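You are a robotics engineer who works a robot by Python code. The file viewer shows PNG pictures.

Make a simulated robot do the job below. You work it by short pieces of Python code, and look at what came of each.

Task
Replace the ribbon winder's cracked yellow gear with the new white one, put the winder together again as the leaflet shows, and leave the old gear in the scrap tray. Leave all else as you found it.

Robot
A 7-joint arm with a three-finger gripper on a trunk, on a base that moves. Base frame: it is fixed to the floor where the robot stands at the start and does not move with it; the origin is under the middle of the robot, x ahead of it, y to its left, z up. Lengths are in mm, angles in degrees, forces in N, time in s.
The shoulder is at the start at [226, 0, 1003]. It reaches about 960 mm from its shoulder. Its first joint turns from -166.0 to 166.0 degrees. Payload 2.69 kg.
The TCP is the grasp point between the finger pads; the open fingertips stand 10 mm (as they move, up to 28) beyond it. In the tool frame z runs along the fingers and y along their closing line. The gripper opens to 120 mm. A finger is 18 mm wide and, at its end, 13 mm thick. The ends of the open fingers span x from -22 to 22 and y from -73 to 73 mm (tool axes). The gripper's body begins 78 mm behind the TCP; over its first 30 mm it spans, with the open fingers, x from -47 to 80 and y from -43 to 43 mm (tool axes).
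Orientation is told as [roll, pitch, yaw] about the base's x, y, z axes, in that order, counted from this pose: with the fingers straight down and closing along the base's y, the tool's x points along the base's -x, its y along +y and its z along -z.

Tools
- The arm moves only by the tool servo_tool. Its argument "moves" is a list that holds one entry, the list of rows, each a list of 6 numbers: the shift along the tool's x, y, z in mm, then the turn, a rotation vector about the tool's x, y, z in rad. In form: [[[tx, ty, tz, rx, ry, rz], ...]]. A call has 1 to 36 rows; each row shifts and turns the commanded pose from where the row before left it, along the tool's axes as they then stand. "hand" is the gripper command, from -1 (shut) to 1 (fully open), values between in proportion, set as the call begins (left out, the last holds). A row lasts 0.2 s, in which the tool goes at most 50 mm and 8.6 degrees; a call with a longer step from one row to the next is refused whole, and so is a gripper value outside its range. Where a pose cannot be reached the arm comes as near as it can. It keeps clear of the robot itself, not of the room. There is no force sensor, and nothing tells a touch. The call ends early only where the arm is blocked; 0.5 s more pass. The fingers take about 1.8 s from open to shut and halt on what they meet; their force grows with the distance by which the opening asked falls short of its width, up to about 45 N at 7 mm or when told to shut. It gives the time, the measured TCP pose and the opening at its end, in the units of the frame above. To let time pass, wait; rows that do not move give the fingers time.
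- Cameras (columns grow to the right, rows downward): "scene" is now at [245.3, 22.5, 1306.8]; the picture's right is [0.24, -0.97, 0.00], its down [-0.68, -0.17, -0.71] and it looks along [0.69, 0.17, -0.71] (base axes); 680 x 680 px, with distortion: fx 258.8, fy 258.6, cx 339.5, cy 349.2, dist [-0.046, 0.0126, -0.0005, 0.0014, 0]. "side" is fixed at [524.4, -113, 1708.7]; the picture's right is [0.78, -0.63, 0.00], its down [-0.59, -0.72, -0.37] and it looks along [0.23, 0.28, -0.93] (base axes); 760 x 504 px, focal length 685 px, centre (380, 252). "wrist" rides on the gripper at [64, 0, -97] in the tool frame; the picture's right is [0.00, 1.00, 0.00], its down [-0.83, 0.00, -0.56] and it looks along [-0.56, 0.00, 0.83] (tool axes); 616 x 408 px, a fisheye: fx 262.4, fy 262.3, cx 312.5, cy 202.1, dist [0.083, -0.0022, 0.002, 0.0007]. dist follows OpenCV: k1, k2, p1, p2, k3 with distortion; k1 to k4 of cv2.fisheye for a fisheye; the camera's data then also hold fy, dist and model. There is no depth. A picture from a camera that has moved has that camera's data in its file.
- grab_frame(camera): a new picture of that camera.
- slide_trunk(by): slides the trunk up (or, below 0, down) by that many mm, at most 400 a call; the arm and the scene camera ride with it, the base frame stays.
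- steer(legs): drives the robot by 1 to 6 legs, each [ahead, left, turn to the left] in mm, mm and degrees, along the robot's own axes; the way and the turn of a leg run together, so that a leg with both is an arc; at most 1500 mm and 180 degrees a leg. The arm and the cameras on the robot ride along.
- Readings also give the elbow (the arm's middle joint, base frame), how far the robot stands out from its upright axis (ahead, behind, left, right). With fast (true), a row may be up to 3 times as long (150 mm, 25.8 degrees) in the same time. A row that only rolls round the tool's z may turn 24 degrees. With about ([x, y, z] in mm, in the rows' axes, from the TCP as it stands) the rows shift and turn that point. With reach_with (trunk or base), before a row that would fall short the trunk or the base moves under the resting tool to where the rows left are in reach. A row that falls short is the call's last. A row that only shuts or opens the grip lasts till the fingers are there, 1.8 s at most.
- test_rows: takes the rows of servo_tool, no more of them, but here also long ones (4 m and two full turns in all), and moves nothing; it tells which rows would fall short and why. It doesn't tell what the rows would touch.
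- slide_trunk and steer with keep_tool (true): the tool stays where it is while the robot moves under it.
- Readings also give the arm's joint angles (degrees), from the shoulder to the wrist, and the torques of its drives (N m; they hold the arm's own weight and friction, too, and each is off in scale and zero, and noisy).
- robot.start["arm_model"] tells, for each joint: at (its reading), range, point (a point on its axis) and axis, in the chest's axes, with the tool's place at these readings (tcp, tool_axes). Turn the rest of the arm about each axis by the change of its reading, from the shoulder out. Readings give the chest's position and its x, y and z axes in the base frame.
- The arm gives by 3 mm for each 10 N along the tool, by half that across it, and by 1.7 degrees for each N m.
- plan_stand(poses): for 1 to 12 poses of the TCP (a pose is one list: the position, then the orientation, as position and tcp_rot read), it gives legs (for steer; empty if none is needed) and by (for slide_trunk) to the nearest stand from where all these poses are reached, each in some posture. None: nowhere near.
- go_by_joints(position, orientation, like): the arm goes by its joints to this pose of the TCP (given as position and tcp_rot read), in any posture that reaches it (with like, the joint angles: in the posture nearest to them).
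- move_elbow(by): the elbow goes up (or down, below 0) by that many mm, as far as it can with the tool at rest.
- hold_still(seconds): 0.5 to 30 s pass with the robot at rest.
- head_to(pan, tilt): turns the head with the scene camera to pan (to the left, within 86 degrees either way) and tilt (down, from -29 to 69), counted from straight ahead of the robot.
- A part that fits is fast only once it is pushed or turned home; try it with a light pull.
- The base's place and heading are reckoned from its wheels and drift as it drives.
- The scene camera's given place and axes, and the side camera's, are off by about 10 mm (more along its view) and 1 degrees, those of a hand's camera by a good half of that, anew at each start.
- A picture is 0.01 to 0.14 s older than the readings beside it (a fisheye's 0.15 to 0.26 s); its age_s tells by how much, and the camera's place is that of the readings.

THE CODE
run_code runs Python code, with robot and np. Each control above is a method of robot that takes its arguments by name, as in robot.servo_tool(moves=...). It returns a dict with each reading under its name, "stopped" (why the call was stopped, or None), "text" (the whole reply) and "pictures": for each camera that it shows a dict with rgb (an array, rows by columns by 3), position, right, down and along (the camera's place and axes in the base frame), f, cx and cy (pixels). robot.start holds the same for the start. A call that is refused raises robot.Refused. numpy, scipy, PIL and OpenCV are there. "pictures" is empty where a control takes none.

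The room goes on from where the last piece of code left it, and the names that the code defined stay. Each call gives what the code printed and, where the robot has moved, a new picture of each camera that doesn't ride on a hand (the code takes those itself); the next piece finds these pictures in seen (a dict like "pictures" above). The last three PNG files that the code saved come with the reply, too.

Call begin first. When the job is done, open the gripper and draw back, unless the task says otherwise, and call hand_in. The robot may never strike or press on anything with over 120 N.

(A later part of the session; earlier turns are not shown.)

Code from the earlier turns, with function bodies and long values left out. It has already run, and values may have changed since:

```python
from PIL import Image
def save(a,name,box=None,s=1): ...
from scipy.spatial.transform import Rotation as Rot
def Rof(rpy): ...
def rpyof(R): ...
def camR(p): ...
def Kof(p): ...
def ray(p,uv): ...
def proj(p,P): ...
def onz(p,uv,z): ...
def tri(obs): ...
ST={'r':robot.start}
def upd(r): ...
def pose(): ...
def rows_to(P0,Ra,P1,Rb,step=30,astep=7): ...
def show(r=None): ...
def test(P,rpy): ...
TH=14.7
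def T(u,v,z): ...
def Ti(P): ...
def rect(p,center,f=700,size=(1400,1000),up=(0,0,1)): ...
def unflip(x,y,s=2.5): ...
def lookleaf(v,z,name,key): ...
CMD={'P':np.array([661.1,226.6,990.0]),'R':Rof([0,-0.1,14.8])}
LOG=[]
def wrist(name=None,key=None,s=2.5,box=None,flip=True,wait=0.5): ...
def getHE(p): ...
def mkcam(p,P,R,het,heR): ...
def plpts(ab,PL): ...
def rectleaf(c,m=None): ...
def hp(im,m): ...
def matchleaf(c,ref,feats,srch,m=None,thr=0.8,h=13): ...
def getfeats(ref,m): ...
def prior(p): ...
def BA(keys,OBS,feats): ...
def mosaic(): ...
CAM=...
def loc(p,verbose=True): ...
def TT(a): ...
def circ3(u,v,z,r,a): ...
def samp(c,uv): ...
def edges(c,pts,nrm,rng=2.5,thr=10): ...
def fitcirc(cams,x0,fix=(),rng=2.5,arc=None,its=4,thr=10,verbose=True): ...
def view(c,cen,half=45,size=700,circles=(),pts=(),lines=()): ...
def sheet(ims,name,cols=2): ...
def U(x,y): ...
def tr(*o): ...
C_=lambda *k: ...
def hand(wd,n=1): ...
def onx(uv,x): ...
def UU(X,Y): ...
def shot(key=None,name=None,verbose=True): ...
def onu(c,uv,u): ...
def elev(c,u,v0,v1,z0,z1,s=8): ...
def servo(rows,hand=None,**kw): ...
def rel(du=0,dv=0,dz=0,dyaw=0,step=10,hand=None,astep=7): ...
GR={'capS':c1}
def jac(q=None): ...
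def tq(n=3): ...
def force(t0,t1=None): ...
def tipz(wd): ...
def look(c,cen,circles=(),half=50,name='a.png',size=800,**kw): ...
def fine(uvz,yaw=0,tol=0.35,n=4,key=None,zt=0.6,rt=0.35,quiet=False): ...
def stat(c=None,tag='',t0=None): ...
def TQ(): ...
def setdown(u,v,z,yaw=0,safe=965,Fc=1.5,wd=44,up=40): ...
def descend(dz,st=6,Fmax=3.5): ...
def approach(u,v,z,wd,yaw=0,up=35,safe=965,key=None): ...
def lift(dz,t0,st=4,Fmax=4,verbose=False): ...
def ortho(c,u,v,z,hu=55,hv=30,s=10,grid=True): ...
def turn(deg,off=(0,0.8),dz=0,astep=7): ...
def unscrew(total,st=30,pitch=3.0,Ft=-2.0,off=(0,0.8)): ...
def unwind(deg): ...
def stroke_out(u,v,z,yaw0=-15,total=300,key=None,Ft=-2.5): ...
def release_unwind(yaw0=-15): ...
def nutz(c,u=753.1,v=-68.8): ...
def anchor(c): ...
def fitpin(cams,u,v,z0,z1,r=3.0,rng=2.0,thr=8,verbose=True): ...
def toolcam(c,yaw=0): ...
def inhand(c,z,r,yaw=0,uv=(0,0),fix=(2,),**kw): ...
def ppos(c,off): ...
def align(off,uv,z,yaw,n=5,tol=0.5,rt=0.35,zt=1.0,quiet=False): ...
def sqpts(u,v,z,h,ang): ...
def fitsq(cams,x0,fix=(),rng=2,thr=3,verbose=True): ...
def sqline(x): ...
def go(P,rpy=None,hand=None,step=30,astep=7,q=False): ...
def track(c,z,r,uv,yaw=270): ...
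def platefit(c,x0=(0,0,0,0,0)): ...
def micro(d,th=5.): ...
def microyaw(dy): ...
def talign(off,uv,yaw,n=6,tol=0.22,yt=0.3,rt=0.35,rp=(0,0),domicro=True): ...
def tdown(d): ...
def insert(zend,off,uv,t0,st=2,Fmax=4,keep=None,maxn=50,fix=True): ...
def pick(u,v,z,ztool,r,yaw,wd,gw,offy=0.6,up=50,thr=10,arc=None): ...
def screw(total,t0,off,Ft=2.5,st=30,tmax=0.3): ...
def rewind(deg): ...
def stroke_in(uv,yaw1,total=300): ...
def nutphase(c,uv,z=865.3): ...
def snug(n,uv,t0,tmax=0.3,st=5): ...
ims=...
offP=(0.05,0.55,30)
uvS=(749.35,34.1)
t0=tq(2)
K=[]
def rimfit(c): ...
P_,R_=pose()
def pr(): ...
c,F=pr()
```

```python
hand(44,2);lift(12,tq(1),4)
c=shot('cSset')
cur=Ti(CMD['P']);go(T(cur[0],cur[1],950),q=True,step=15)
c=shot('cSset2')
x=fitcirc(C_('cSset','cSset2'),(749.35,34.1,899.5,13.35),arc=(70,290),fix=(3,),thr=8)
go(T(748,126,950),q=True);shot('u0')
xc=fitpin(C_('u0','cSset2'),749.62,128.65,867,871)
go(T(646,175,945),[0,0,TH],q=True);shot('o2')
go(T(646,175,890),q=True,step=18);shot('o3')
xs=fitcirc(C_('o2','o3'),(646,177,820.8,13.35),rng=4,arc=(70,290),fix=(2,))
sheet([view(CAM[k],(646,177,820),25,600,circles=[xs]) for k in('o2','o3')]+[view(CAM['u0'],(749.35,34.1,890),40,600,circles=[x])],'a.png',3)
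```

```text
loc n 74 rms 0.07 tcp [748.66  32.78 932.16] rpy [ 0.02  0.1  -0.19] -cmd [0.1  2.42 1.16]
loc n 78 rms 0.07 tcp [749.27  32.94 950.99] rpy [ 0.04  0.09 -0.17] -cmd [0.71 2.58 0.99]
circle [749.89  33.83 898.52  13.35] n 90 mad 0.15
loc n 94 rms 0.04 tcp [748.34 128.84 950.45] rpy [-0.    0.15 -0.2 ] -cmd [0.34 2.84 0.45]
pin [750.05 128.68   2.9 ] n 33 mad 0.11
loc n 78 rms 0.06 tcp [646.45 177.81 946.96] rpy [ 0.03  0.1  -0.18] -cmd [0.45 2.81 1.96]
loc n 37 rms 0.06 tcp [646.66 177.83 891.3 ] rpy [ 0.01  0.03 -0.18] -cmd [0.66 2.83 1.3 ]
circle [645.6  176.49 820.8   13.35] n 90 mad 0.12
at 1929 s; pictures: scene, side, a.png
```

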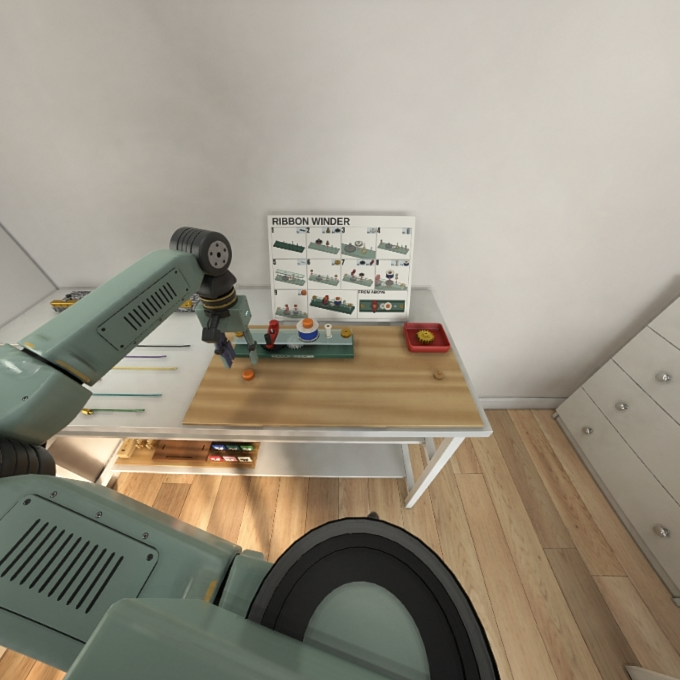

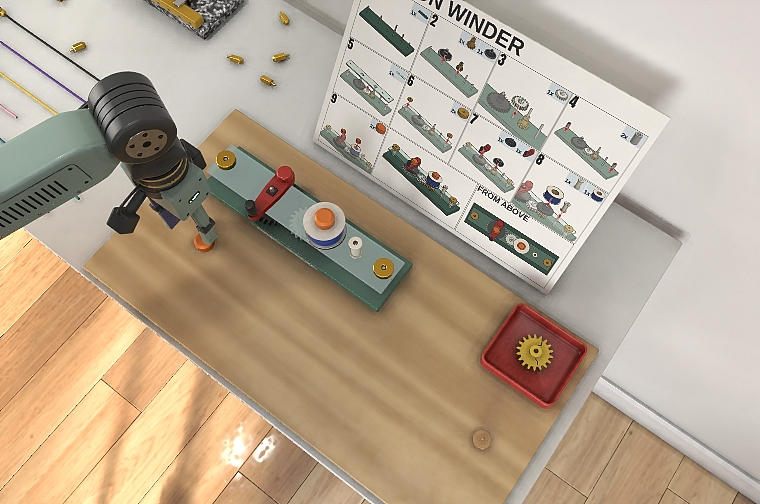

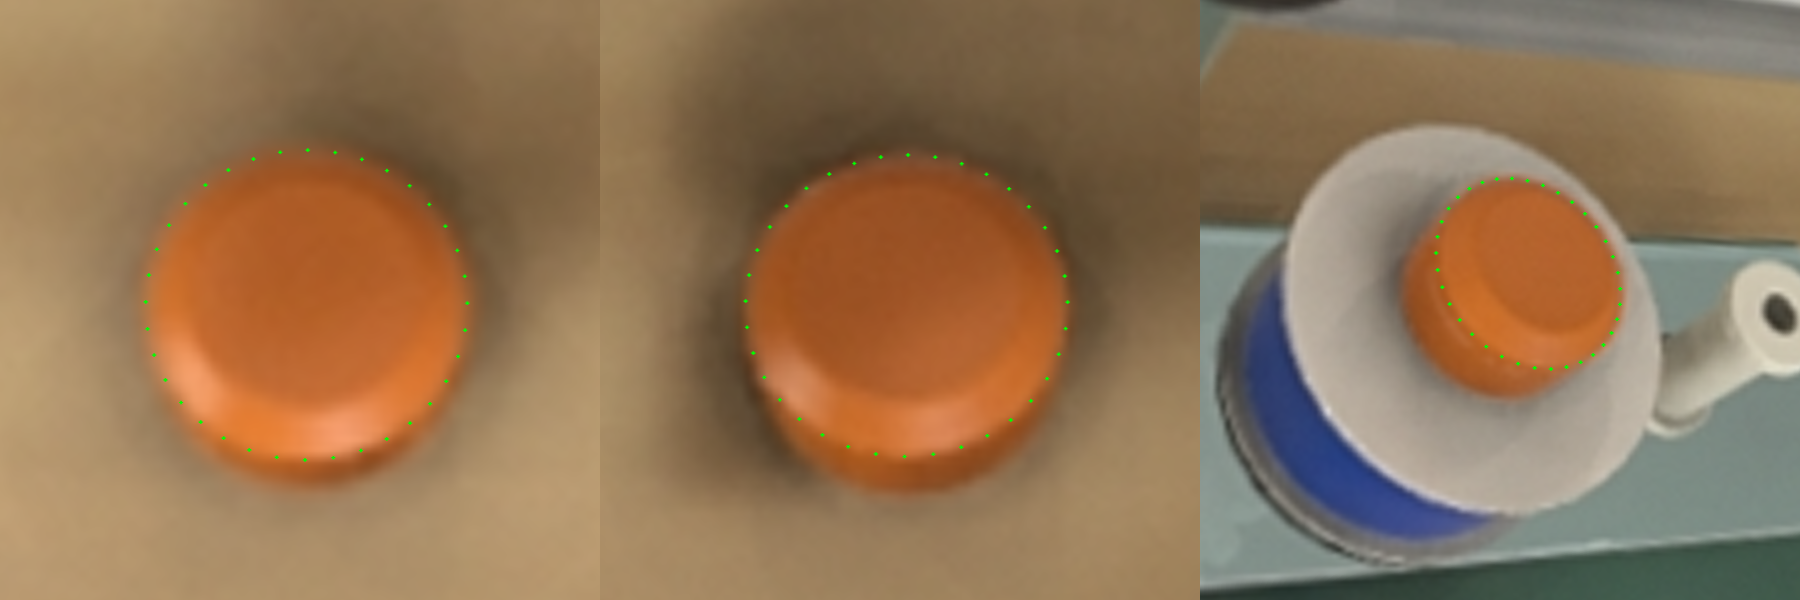

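```python
c,t0=pick(645.9,176.49,839.6,-20.0,13.35,0,44,18,offy=0.6,up=45,thr=6,arc=(70,290))
lift(12,t0,4)
cur=Ti(CMD['P']);go(T(cur[0],cur[1],945),q=True,step=20)
go(T(749,125.5,945),[0,0,TH],q=True,step=25);go(T(749,125.5,911),q=True,step=10)
c=shot('ch3');tc=toolcam(c)
for cc in [c,CAM['ch2'],GR['capC'],GR['capS']]:
    yb=inhand(cc,-31.5,13.35,0,(0,0.6),arc=(-70,70),thr=5,fix=(2,3))
    y=inhand(cc,-20,13.35,0,(0.3,0.6),arc=(70,290),thr=8,fix=(3,))
sheet([view(tc,(0,0,-20),25,600),view(toolcam(CAM['ch2']),(0,0,-20),25,600),view(toolcam(GR['capC']),(0,0,-20),25,600)],'a.png',3)
```

```text
fine 2 n 33 e [-0.29 -0.58 -0.71] rot [-0.02  0.02  0.19] cmd [646.02 174.26 882.69]
circle [ -0.99  -0.05 -20.    13.41] n 45 mad 0.14
circle [ -0.1    0.89 -20.    13.45] n 45 mad 0.18
grip n 0 true [645.03 174.51 838.77] t-c [0.01 1.25 1.08] rpy [ 0.03  0.1  -0.06] w 26.4 F [-0.12  0.23 -0.01]
loc n 66 rms 0.05 tcp [749.62 127.83 913.44] rpy [ 0.02  0.14 -0.18] -cmd [0.62 2.33 2.44]
circle [ -0.1    0.72 -31.5   13.35] n 27 mad 0.10
circle [  0.26   0.73 -19.41  13.35] n 43 mad 0.22
circle [  0.39   0.5  -31.5   13.35] n 25 mad 0.11
circle [  1.14   0.57 -21.1   13.35] n 40 mad 0.14
circle [  0.41   0.76 -31.5   13.35] n 27 mad 0.12
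circle [ -0.58   0.6  -16.64  13.35] n 43 mad 0.16
circle [  0.84   0.94 -31.5   13.35] n 29 mad 0.24
circle [ -0.15   0.57 -18.19  13.35] n 39 mad 0.30
at 1951 s; pictures: scene, side, a.png
```

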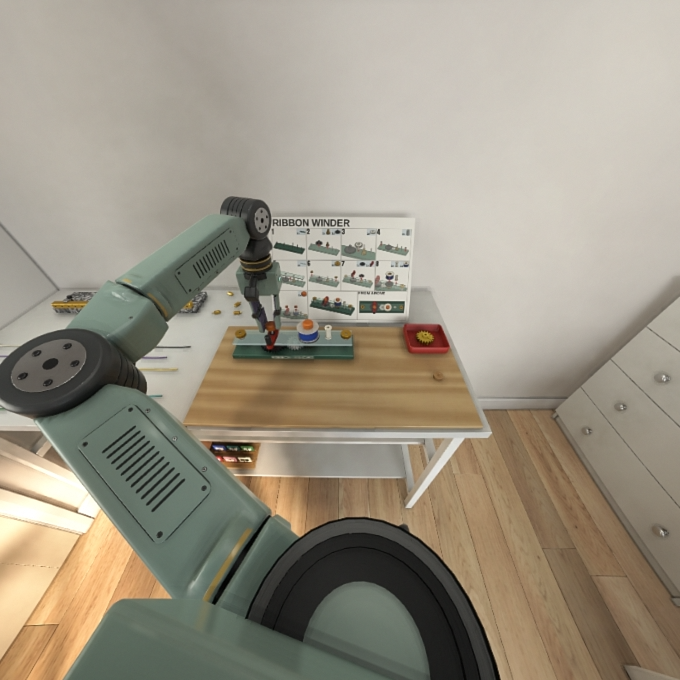

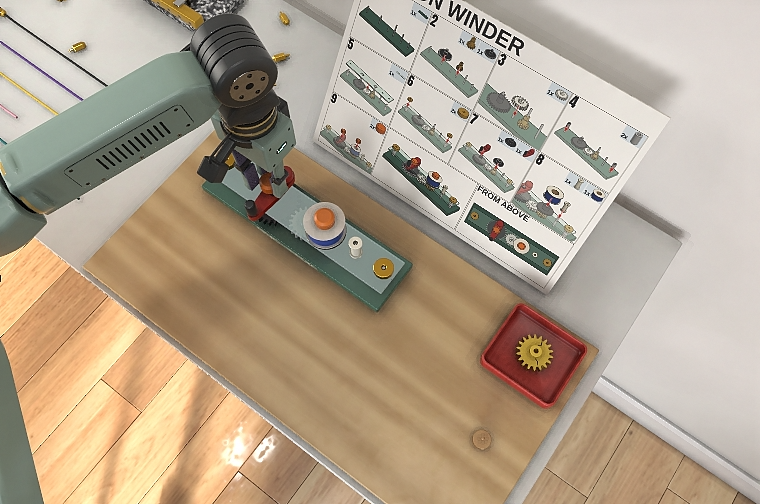

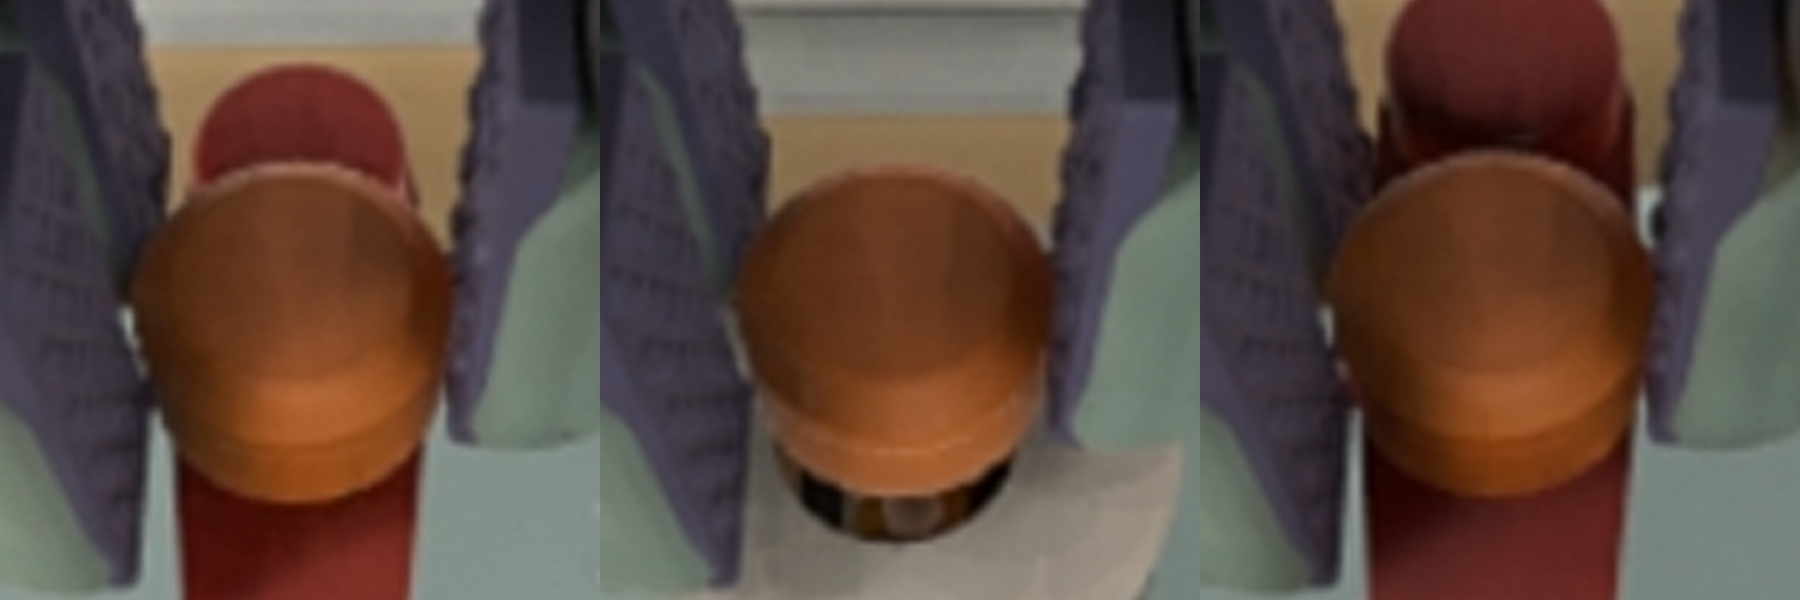

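```python
offP=(0.3,0.72,30);uvS=(749.7,128.7)
c=talign(offP,uvS,0,tol=0.25,n=10,yt=1.5)
t0=tq(2);K=[]
c,F=insert(907.5,offP,uvS,t0,st=2,Fmax=4,keep=K)
c,F=insert(893.5,offP,uvS,t0,st=1,Fmax=5,keep=K)
sheet([view(toolcam(GR['capC']),(0,0,-20),35,700),view(toolcam(c),(0,0,-20),35,700)],'a.png',2)
```

```text
talign 0 n 66 e [0.49 0.21] rot(tool) [ 0.02 -0.13 -0.19] z 913.5
 talign 1 n 67 e [ 0.08 -0.12] rot(tool) [-0.02 -0.12 -0.23] z 913.4
  z 911.3 e [ 0.15 -0.15] F [ 0.   0.1 -0. ] n 65 rpy [-0.02  0.11 -0.21] tq7 -0.03
  z 909.2 e [ 0.06 -0.15] F [ 0.1  0.2 -0. ] n 63 rpy [-0.03  0.09 -0.23] tq7 -0.05
  z 906.7 e [ 0.12 -0.1 ] F [ 0.  0. -0.] n 62 rpy [-0.02  0.11 -0.22] tq7 -0.04
  z 905.7 e [ 0.14 -0.1 ] F [-0.   0.1  0.2] n 61 rpy [-0.02  0.12 -0.22] tq7 -0.06
  z 905.7 e [ 0.12 -0.12] F [0.2 0.1 0. ] n 61 rpy [-0.02  0.11 -0.22] tq7 -0.05
  z 904.4 e [ 0.08 -0.08] F [0.1 0.1 0.1] n 60 rpy [-0.02  0.11 -0.22] tq7 -0.04
  z 903.3 e [ 0.05 -0.07] F [0.1 0.3 0. ] n 59 rpy [-0.03  0.12 -0.23] tq7 -0.06
  z 902.1 e [ 0.12 -0.55] F [-0.3 -1.3  0.4] n 59 rpy [-0.1   0.14 -0.23] tq7 -0.04
  z 901.2 e [-0.36 -0.36] F [-1.8 -1.   0.8] n 58 rpy [-0.08  0.21 -0.23] tq7 -0.04
  z 900.3 e [-0.29 -0.35] F [-0.4 -0.3  0.5] n 58 rpy [-0.04  0.15 -0.22] tq7 -0.04
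  z 899.2 e [-0.23 -0.33] F [0.1 0.1 0. ] n 58 rpy [-0.03  0.13 -0.22] tq7 -0.04
  z 898.1 e [-0.26 -0.33] F [0.2 0.3 0. ] n 58 rpy [-0.04  0.12 -0.23] tq7 -0.04
  z 897.2 e [-0.24 -0.28] F [0.2 0.2 0.2] n 58 rpy [-0.03  0.14 -0.23] tq7 -0.03
  z 896.5 e [ 0.35 -0.15] F [0.1 0.2 1.6] n 56 rpy [-0.03  0.11 -0.22] tq7 -0.04
  z 896.4 e [ 0.33 -0.14] F [0.2 0.4 4.6] n 56 rpy [-0.03  0.02 -0.23] tq7 -0.04
  z 896.5 e [ 0.35 -0.13] F [0.3 0.4 6.4] n 56 rpy [-0.03 -0.02 -0.23] tq7 -0.04
at 1970 s; pictures: scene, side, a.png
```

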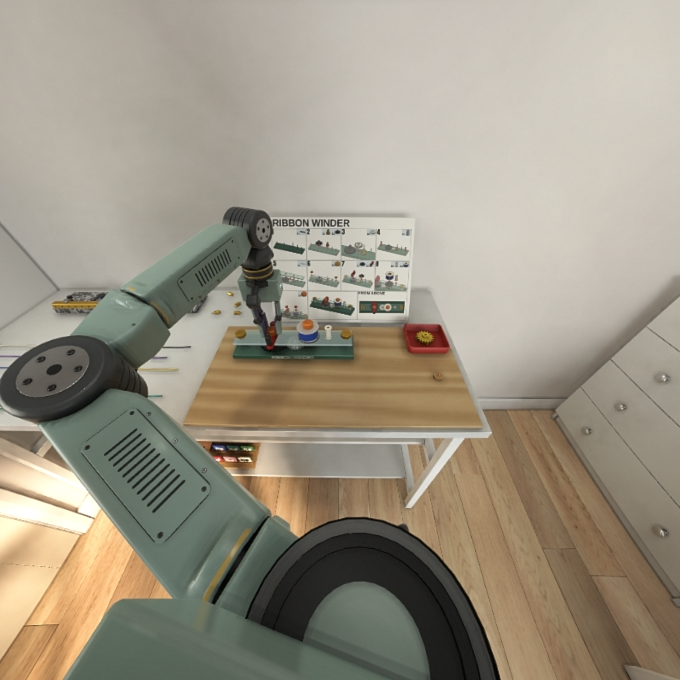

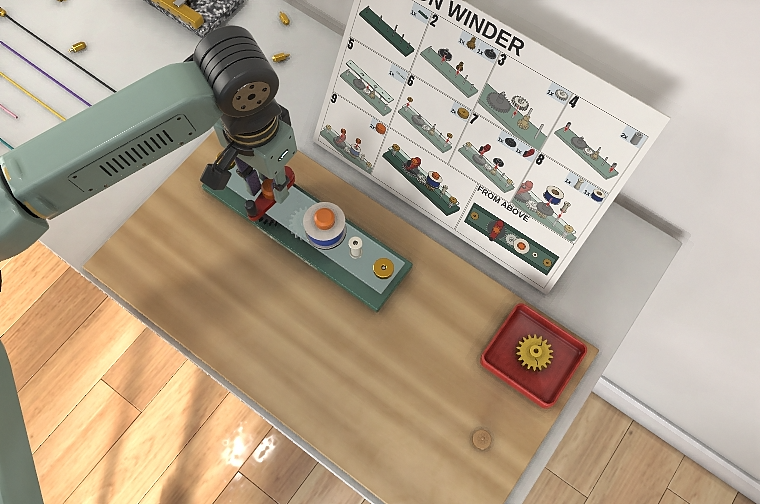

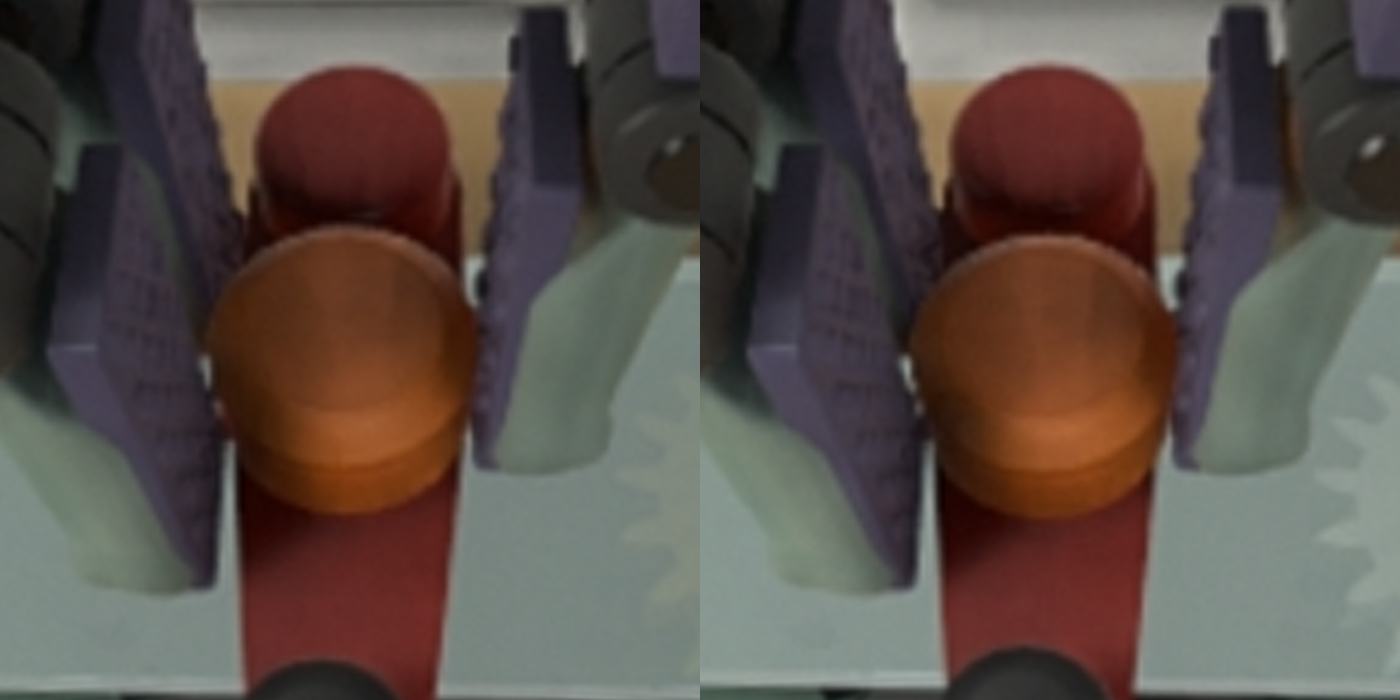

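```python
for i in range(7):
    if np.linalg.norm(pose()[0]-CMD['P'])>10.6:break
    tdown(1);c,F=pr()
    if F[2]>18:break
for i in range(12):
    d=-3 if F[2]>9 else -1
    tdown(d);c,F=pr()
    if F[2]<-3.8 or Ti(c['P'])[2]>898.6:break
```

```text
z 896.45 cmd 891.0 F [0.4 0.6 8.2] e [ 0.36 -0.12] rpy [-0.03 -0.06 -0.23] rim [-0.08  0.63] w 26.4
z 896.53 cmd 890.0 F [-0.1 -1.2 10.4] e [ 0.42 -0.13] rpy [-0.24 -0.05 -0.28] rim [-0.1   0.66] w 26.4
z 896.52 cmd 889.0 F [ 0.3 -1.2 10.1] e [ 0.39 -0.12] rpy [-0.32 -0.01 -0.35] rim [-0.05  0.67] w 26.4
z 896.50 cmd 888.0 F [ 0.4 -1.3 11.7] e [ 0.37 -0.13] rpy [-0.36 -0.04 -0.37] rim [-0.12  0.64] w 26.4
z 896.57 cmd 891.0 F [0.4 0.5 6.4] e [ 0.37 -0.13] rpy [-0.33  0.03 -0.3 ] rim [-0.07  0.7 ] w 26.4
z 896.54 cmd 892.0 F [0.5 0.5 6.1] e [ 0.38 -0.12] rpy [-0.32  0.01 -0.3 ] rim [-0.07  0.67] w 26.4
z 896.84 cmd 893.0 F [0.9 0.4 4.5] e [ 0.27 -0.09] rpy [-0.33  0.04 -0.28] rim [-0.07  0.68] w 26.4
z 897.08 cmd 894.0 F [1.  0.4 2.8] e [ 0.14 -0.02] rpy [-0.34  0.07 -0.26] rim [-0.08  0.69] w 26.4
z 897.04 cmd 895.0 F [0.3 0.3 0.1] e [ 0.13 -0.04] rpy [-0.34  0.1  -0.21] rim [-0.11  0.69] w 26.4
z 897.00 cmd 896.0 F [ 0.4  0.4 -3.2] e [ 0.13 -0.04] rpy [-0.26  0.08 -0.15] rim [-0.08  0.65] w 26.4
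z 897.10 cmd 897.0 F [-0.   2.6 -5. ] e [ 0.17 -0.  ] rpy [-0.09  0.13 -0.1 ] rim [-0.06  0.68] w 26.4
at 1980 s; pictures: scene, side
```

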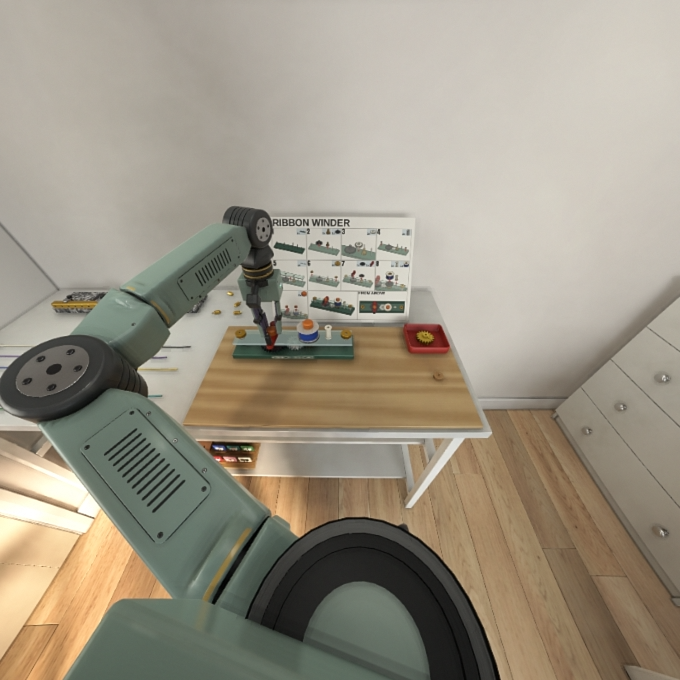

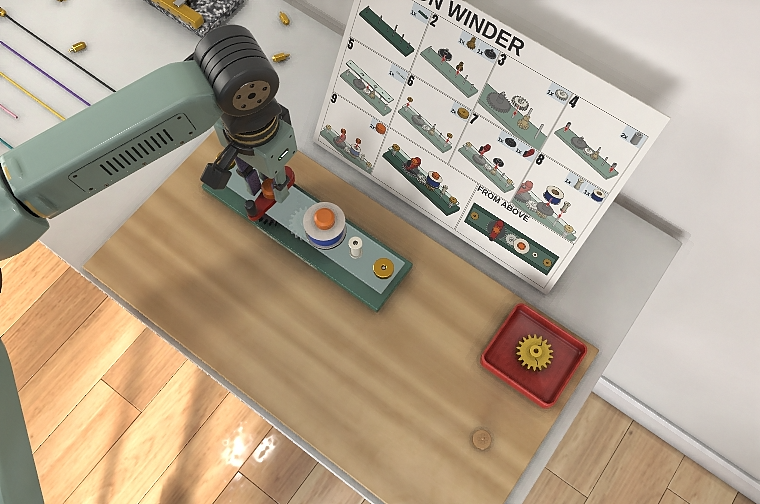

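```python
tdown(2);pr();tdown(2);pr();tdown(-2);pr()
hand(44,2);lift(20,tq(1),4)
cur=Ti(CMD['P']);go(T(cur[0],cur[1],960),q=True,step=15)
for k in ['w1','c0','c1','c2','c3','c4','c5','c6','c7','c8','c9','c10','g0','g1','g2','s0','s1','s2','leaf1']:
    c=CAM[k];print(k,Ti(c['P']),rpyof(c['R'])-[0,0,TH],c.get('width'))
sheet([CAM[k]['rgb'][::-1,::-1] for k in ['w1','c0','c1','c2','c3','c4','c5','c6','c7','c8','c9','c10','g0','g1','g2']],'a.png',3)
```

```text
z 897.02 cmd 895.0 F [-0.   3.3 -1. ] e [0.14 0.03] rpy [-0.05  0.07 -0.09] rim [-0.06  0.66] w 26.4
z 896.95 cmd 893.0 F [-0.4  3.3  3.1] e [0.09 0.01] rpy [-0.12  0.02 -0.16] rim [-0.07  0.64] w 26.4
z 896.98 cmd 895.0 F [ 0.1  3.1 -1.4] e [0.1  0.04] rpy [-0.12  0.05 -0.12] rim [-0.06  0.65] w 26.4
w1 [697.83  51.49 989.21] [ 0.02 -0.19  0.09] None
c0 [700.68  50.34 989.86] [0.05 0.23 0.13] None
c1 [698.98 149.85 990.2 ] [-0.05  0.36 -0.04] None
c2 [700.38 -50.28 989.97] [0.02 0.13 0.07] None
c3 [639.87  -0.04 940.43] [  0.14 -25.06   0.11] None
c4 [628.78 100.74 930.09] [ -0.13 -29.99  10.03] None
c5 [729.87  59.21 999.68] [ -0.04 -14.88  29.85] None
c6 [728.71 -19.22 999.48] [15.04  0.34 30.15] None
c7 [729.16 -79.73 970.69] [-0.    0.03 60.05] None
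c8 [730.21 -59.86 970.35] [-0.03  0.07 90.22] None
c9 [731.74  49.94 980.34] [-0.17  0.09 90.13] None
c10 [730.56 150.52 979.17] [ 0.11  0.04 90.17] None
g0 [ 642.13 -280.45  929.99] [ 0.05  0.11 -0.02] 119.6
g1 [ 621.07 -260.21  885.42] [ -0.06 -19.81   9.7 ] 119.6
g2 [ 682.15 -238.8   919.83] [-0.18  0.2  19.92] 119.6
s0 [658.99  60.92 870.76] [ -0.28 -49.87   0.27] 119.6
s1 [659.99 161.18 871.25] [ -0.28 -49.84   0.29] 119.6
s2 [663.14   6.95 870.93] [ -0.28 -49.85   0.29] 119.6
leaf1 [ 700.08  -52.87 1049.5 ] [  0.09 -25.04  -0.01] None
at 1988 s; pictures: scene, side
```

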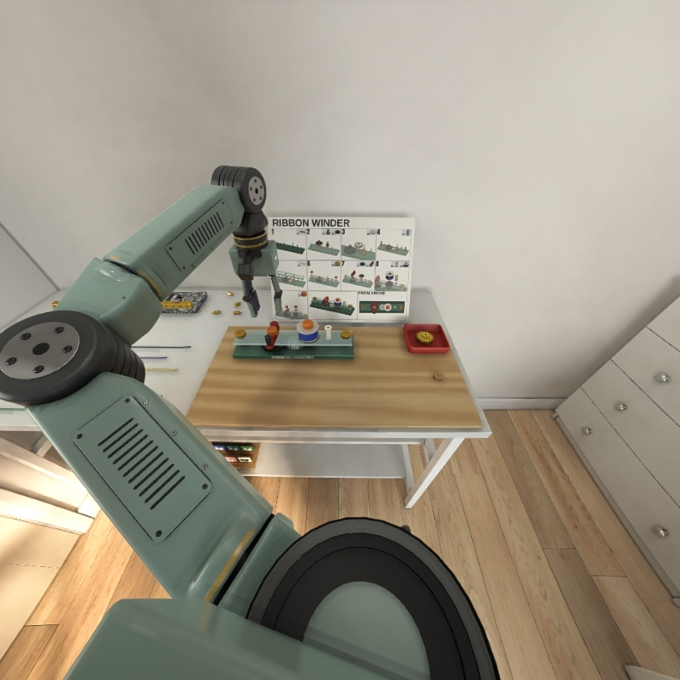

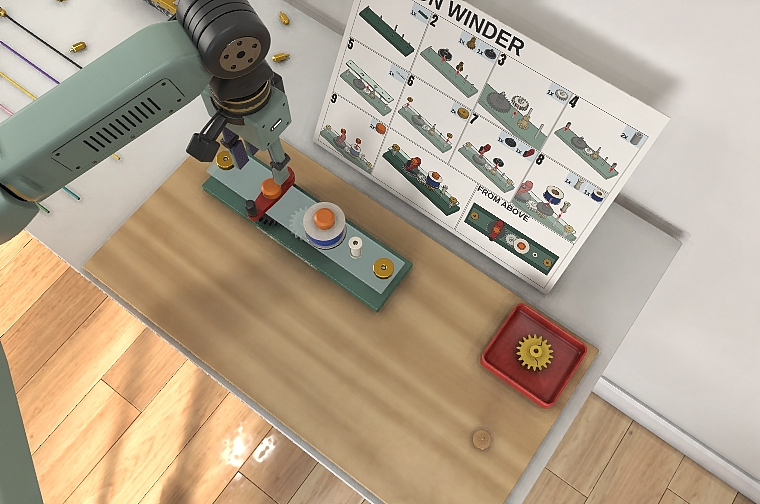

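```python
go(T(640,105,990),q=True);hand(120)
sh=np.array([-3.6,5.6,0])
def same(k,key):
    c0=CAM[k];go(T(*(Ti(c0['P'])+sh-[0.3,2.5,1])),c0['R'],q=True);return shot(key)
same('c4','z4');same('c3','z3')
go(T(630,65,900),[0,-49.85,TH+0.28],q=True)
LOWOK=True
same('s0','zs0');same('s1','zs1');same('s2','zs2')
LOWOK=False
go(T(620,10,930),q=True)
ims=[]
for a,b in [('c3','z3'),('s0','zs0')]:
    ims+=[np.array(Image.fromarray(CAM[k]['rgb'][::-1,::-1]).resize((924,612),Image.BICUBIC)) for k in(a,b)]
sheet(ims,'a.png',2)
E=[elev(CAM['s1'],753.2,235-5.6,100-5.6,820,910,6),elev(CAM['zs1'],749.6,235,100,820,910,6),elev(CAM['s2'],752.9,70-5.6,-90-5.6,820,910,6)[:,:810],elev(CAM['zs2'],749.3,70,-90,820,910,6)[:,:810]]
E=[e[:540,:808] for e in E];sheet(E,'b.png',2)
E=[elev(CAM['s2'],752.9,20-5.6,-90-5.6,820,910,8),elev(CAM['zs2'],749.3,20,-90,820,910,8)]
E=[e[:720,:878] for e in E];sheet(E,'c.png',2)
```

```text
loc n 117 rms 0.05 tcp [626.12 106.23 932.87] rpy [  0.25 -29.79   9.5 ] -cmd [1.24 2.4  3.77]
loc n 165 rms 0.06 tcp [636.25   5.92 942.7 ] rpy [  0.32 -25.05   0.06] -cmd [0.28 2.85 3.26]
NOTE ['out of reach, approached as far as the arm can: row 4 (row 4: joint 4 at its end (1 is at the shoulder); short by 6.0 mm and 2.0 degrees)']
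loc n 140 rms 0.06 tcp [654.52  62.88 874.98] rpy [ -0.08 -47.44   0.17] -cmd [-0.58 -1.13  5.22]
loc n 110 rms 0.06 tcp [655.9  162.49 876.03] rpy [ -0.13 -47.42   0.03] -cmd [-0.19 -1.79  5.78]
loc n 136 rms 0.07 tcp [657.95   8.29 872.42] rpy [ -0.1  -47.54   0.06] -cmd [-1.29 -1.76  2.49]
NOTE ['out of reach, approached as far as the arm can: row 1 (row 1: joint 4 at its end (1 is at the shoulder); short by 20.0 mm and 0.0 degrees)']
STOPPED None [ 35.    -0.71 -51.2 ]
Traceback (most recent call last):
  File "code121", line 10, in <module>
    go(T(620,10,930),q=True)
    ~~^^^^^^^^^^^^^^^^^^^^^^
  File "code63", line 33, in go
    return _go(P,rpy,hand,step,astep,q)
  File "code8", line 16, in go
    r=servo(rows[i:i+36],hand)
  File "code17", line 10, in servo
    print('STOPPED',r['stopped'],Ti(P-CMD['P']));CMD['P'],CMD['R']=pose();raise RuntimeError('short')
                                                                          ^^^^^^^^^^^^^^^^^^^^^^^^^^^
RuntimeError: short
at 2002 s; pictures: scene, side
```

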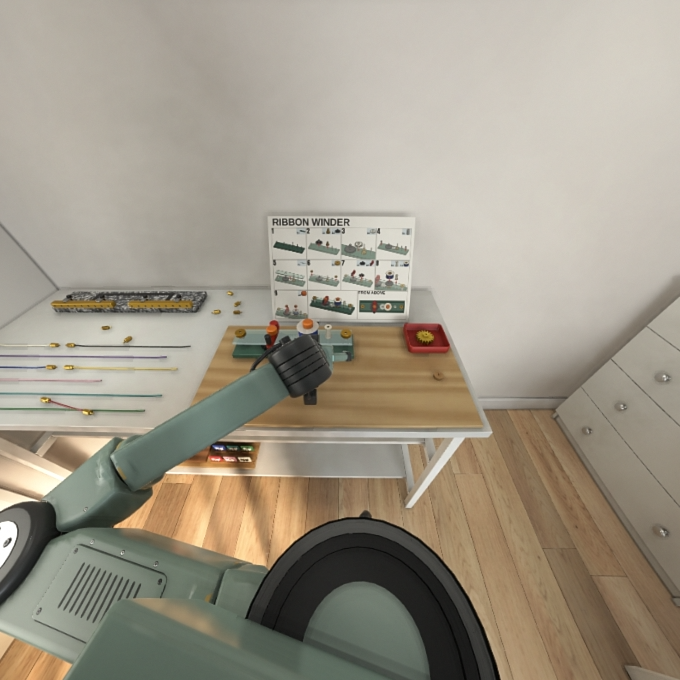

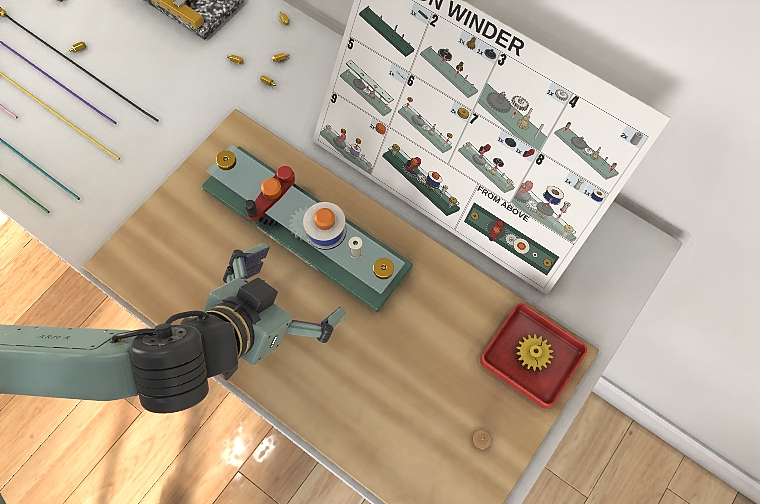

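```python
print(Ti(CMD['P']),rpyof(CMD['R']))
cur=Ti(CMD['P'])
go(T(cur[0],cur[1],cur[2]+15),[0,-25,TH],q=True)
go(T(cur[0],cur[1],980),[0,0,TH],q=True)
stat()
ims=[]
for a,b in [('c3','z3'),('s0','zs0')]:
    ims+=[np.array(Image.fromarray(CAM[k]['rgb'][::-1,::-1]).resize((924,612),Image.BICUBIC)) for k in(a,b)]
sheet(ims,'a.png',2)
E=[elev(CAM['s1'],753.2,235-5.6,100-5.6,820,910,6),elev(CAM['zs1'],749.6,235,100,820,910,6),elev(CAM['s2'],752.9,70-5.6,-90-5.6,820,910,6)[:,:810],elev(CAM['zs2'],749.3,70,-90,820,910,6)[:,:810]]
E=[e[:540,:808] for e in E];sheet(E,'b.png',2)
E=[elev(CAM['s2'],752.9,20-5.6,-90-5.6,820,910,8),elev(CAM['zs2'],749.3,20,-90,820,910,8)]
E=[e[:720,:878] for e in E];sheet(E,'c.png',2)
```

```text
[655.     9.29 878.8 ] [ -0.2 -47.5  14.9]
 n 90 true [658.15   9.56 979.19] t-c [ 3.15  0.26 -0.81] rpy [-0.05 -0.14 -0.09] w 119.5 F
at 2006 s; pictures: scene, side, a.png, b.png, c.png
```

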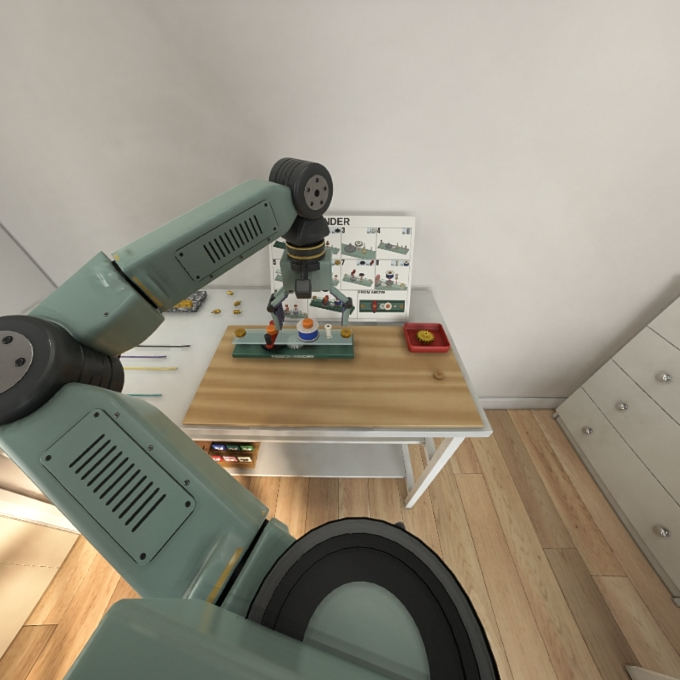

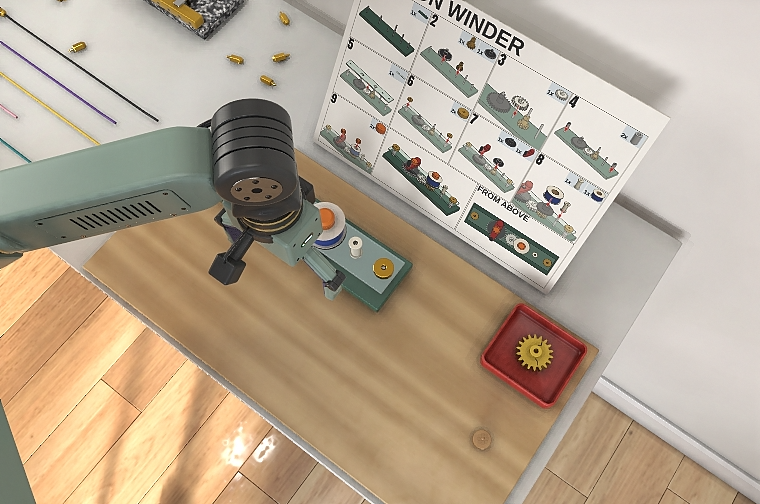

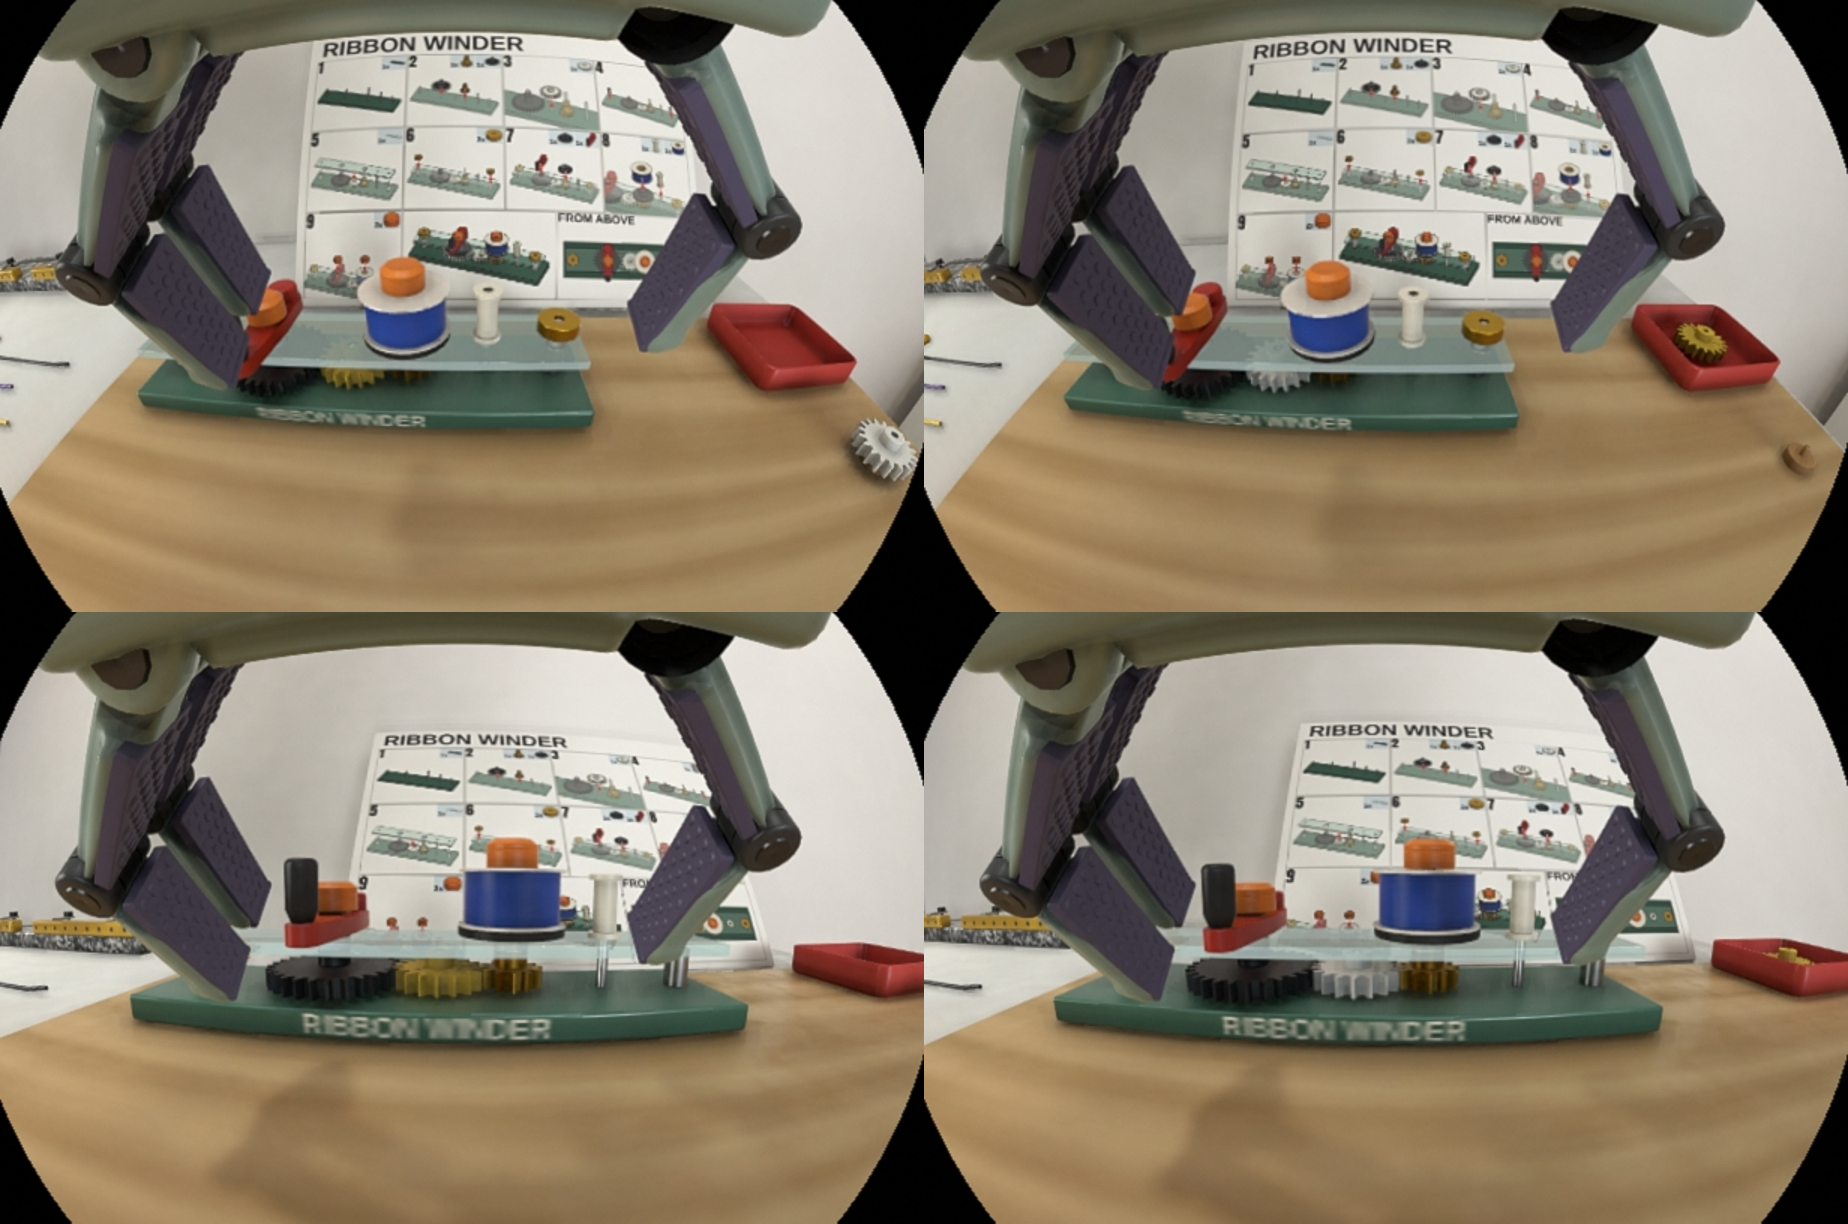

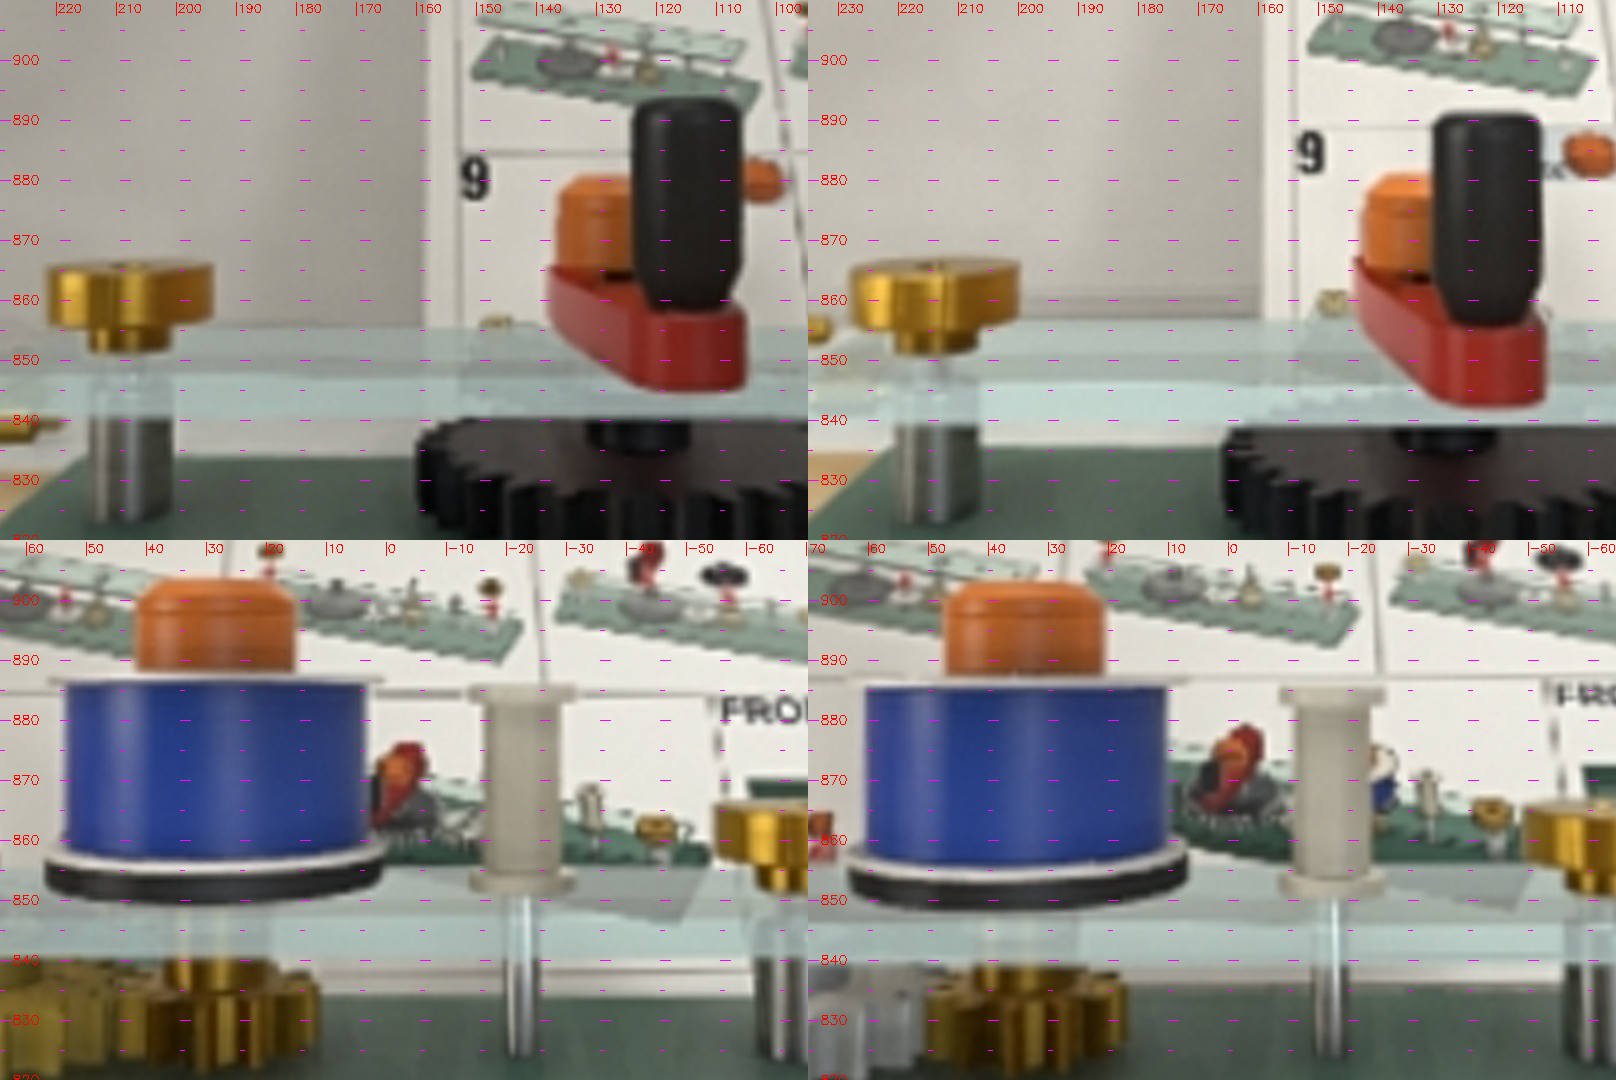

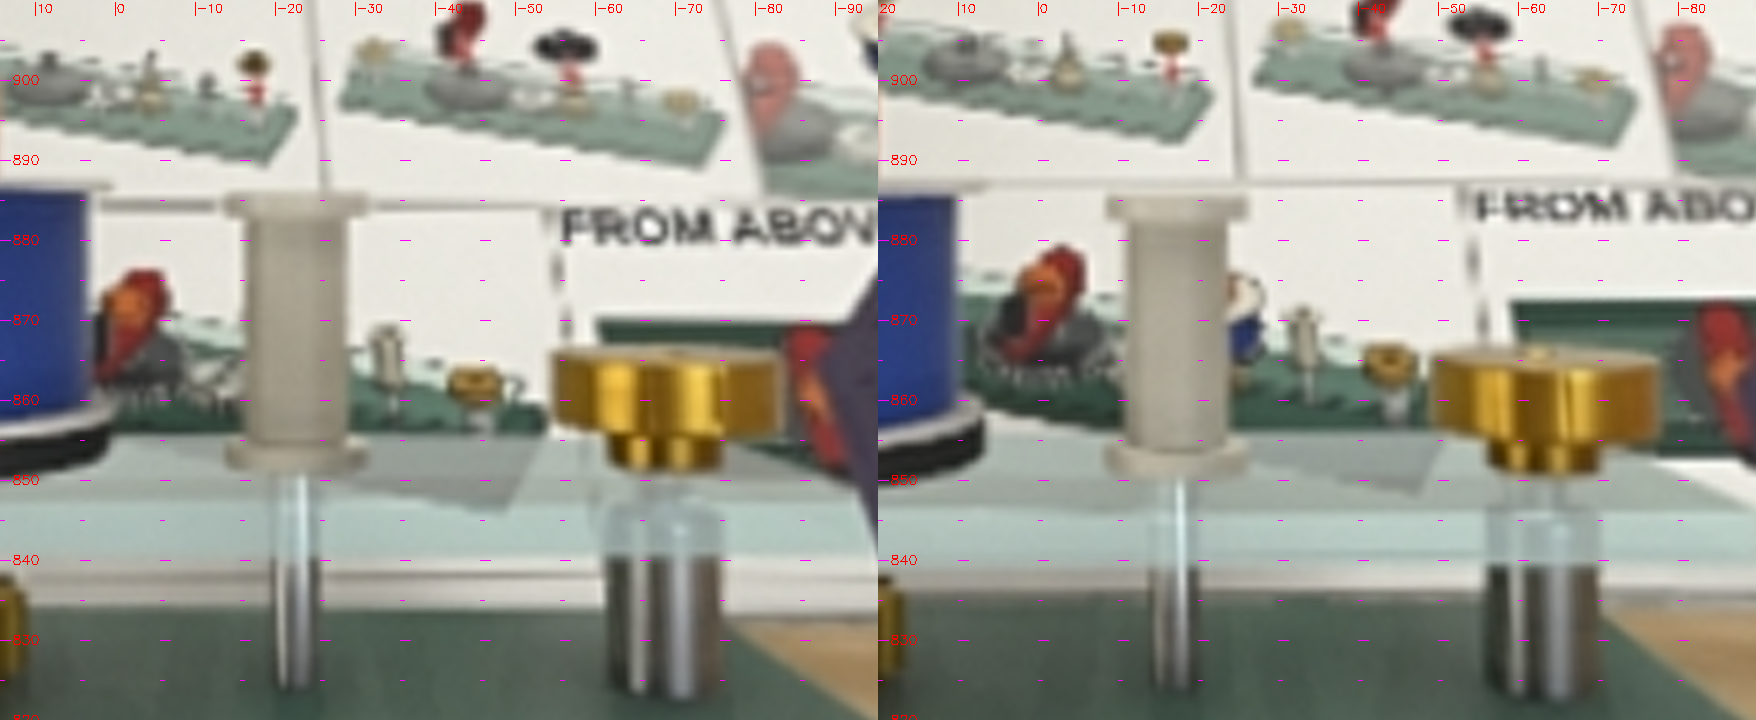

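```python
print(robot.start['position'],robot.start['tcp_rot'])
go(T(600,-20,1060),[0,0,TH],q=True)
r=robot.grab_frame(camera='side');now=r['pictures']['side']['rgb'];old=robot.start['pictures']['side']['rgb']
print(r['width'] if 'width' in r else ST['r']['width'])
sheet([old,now],'a.png',2)
c=shot('final');Image.fromarray(c['rgb'][::-1,::-1]).resize((1540,1020),Image.BICUBIC).save('b.png')
```

```text
[504.7, -148.3, 1054.1] [0.0, 0.0, 0.1]
119.5
loc n 136 rms 0.05 tcp [ 603.86  -20.15 1058.83] rpy [-0.02 -0.17 -0.11] -cmd [ 3.86 -0.15 -1.17]
at 2007 s; pictures: scene, side, a.png, b.png
```

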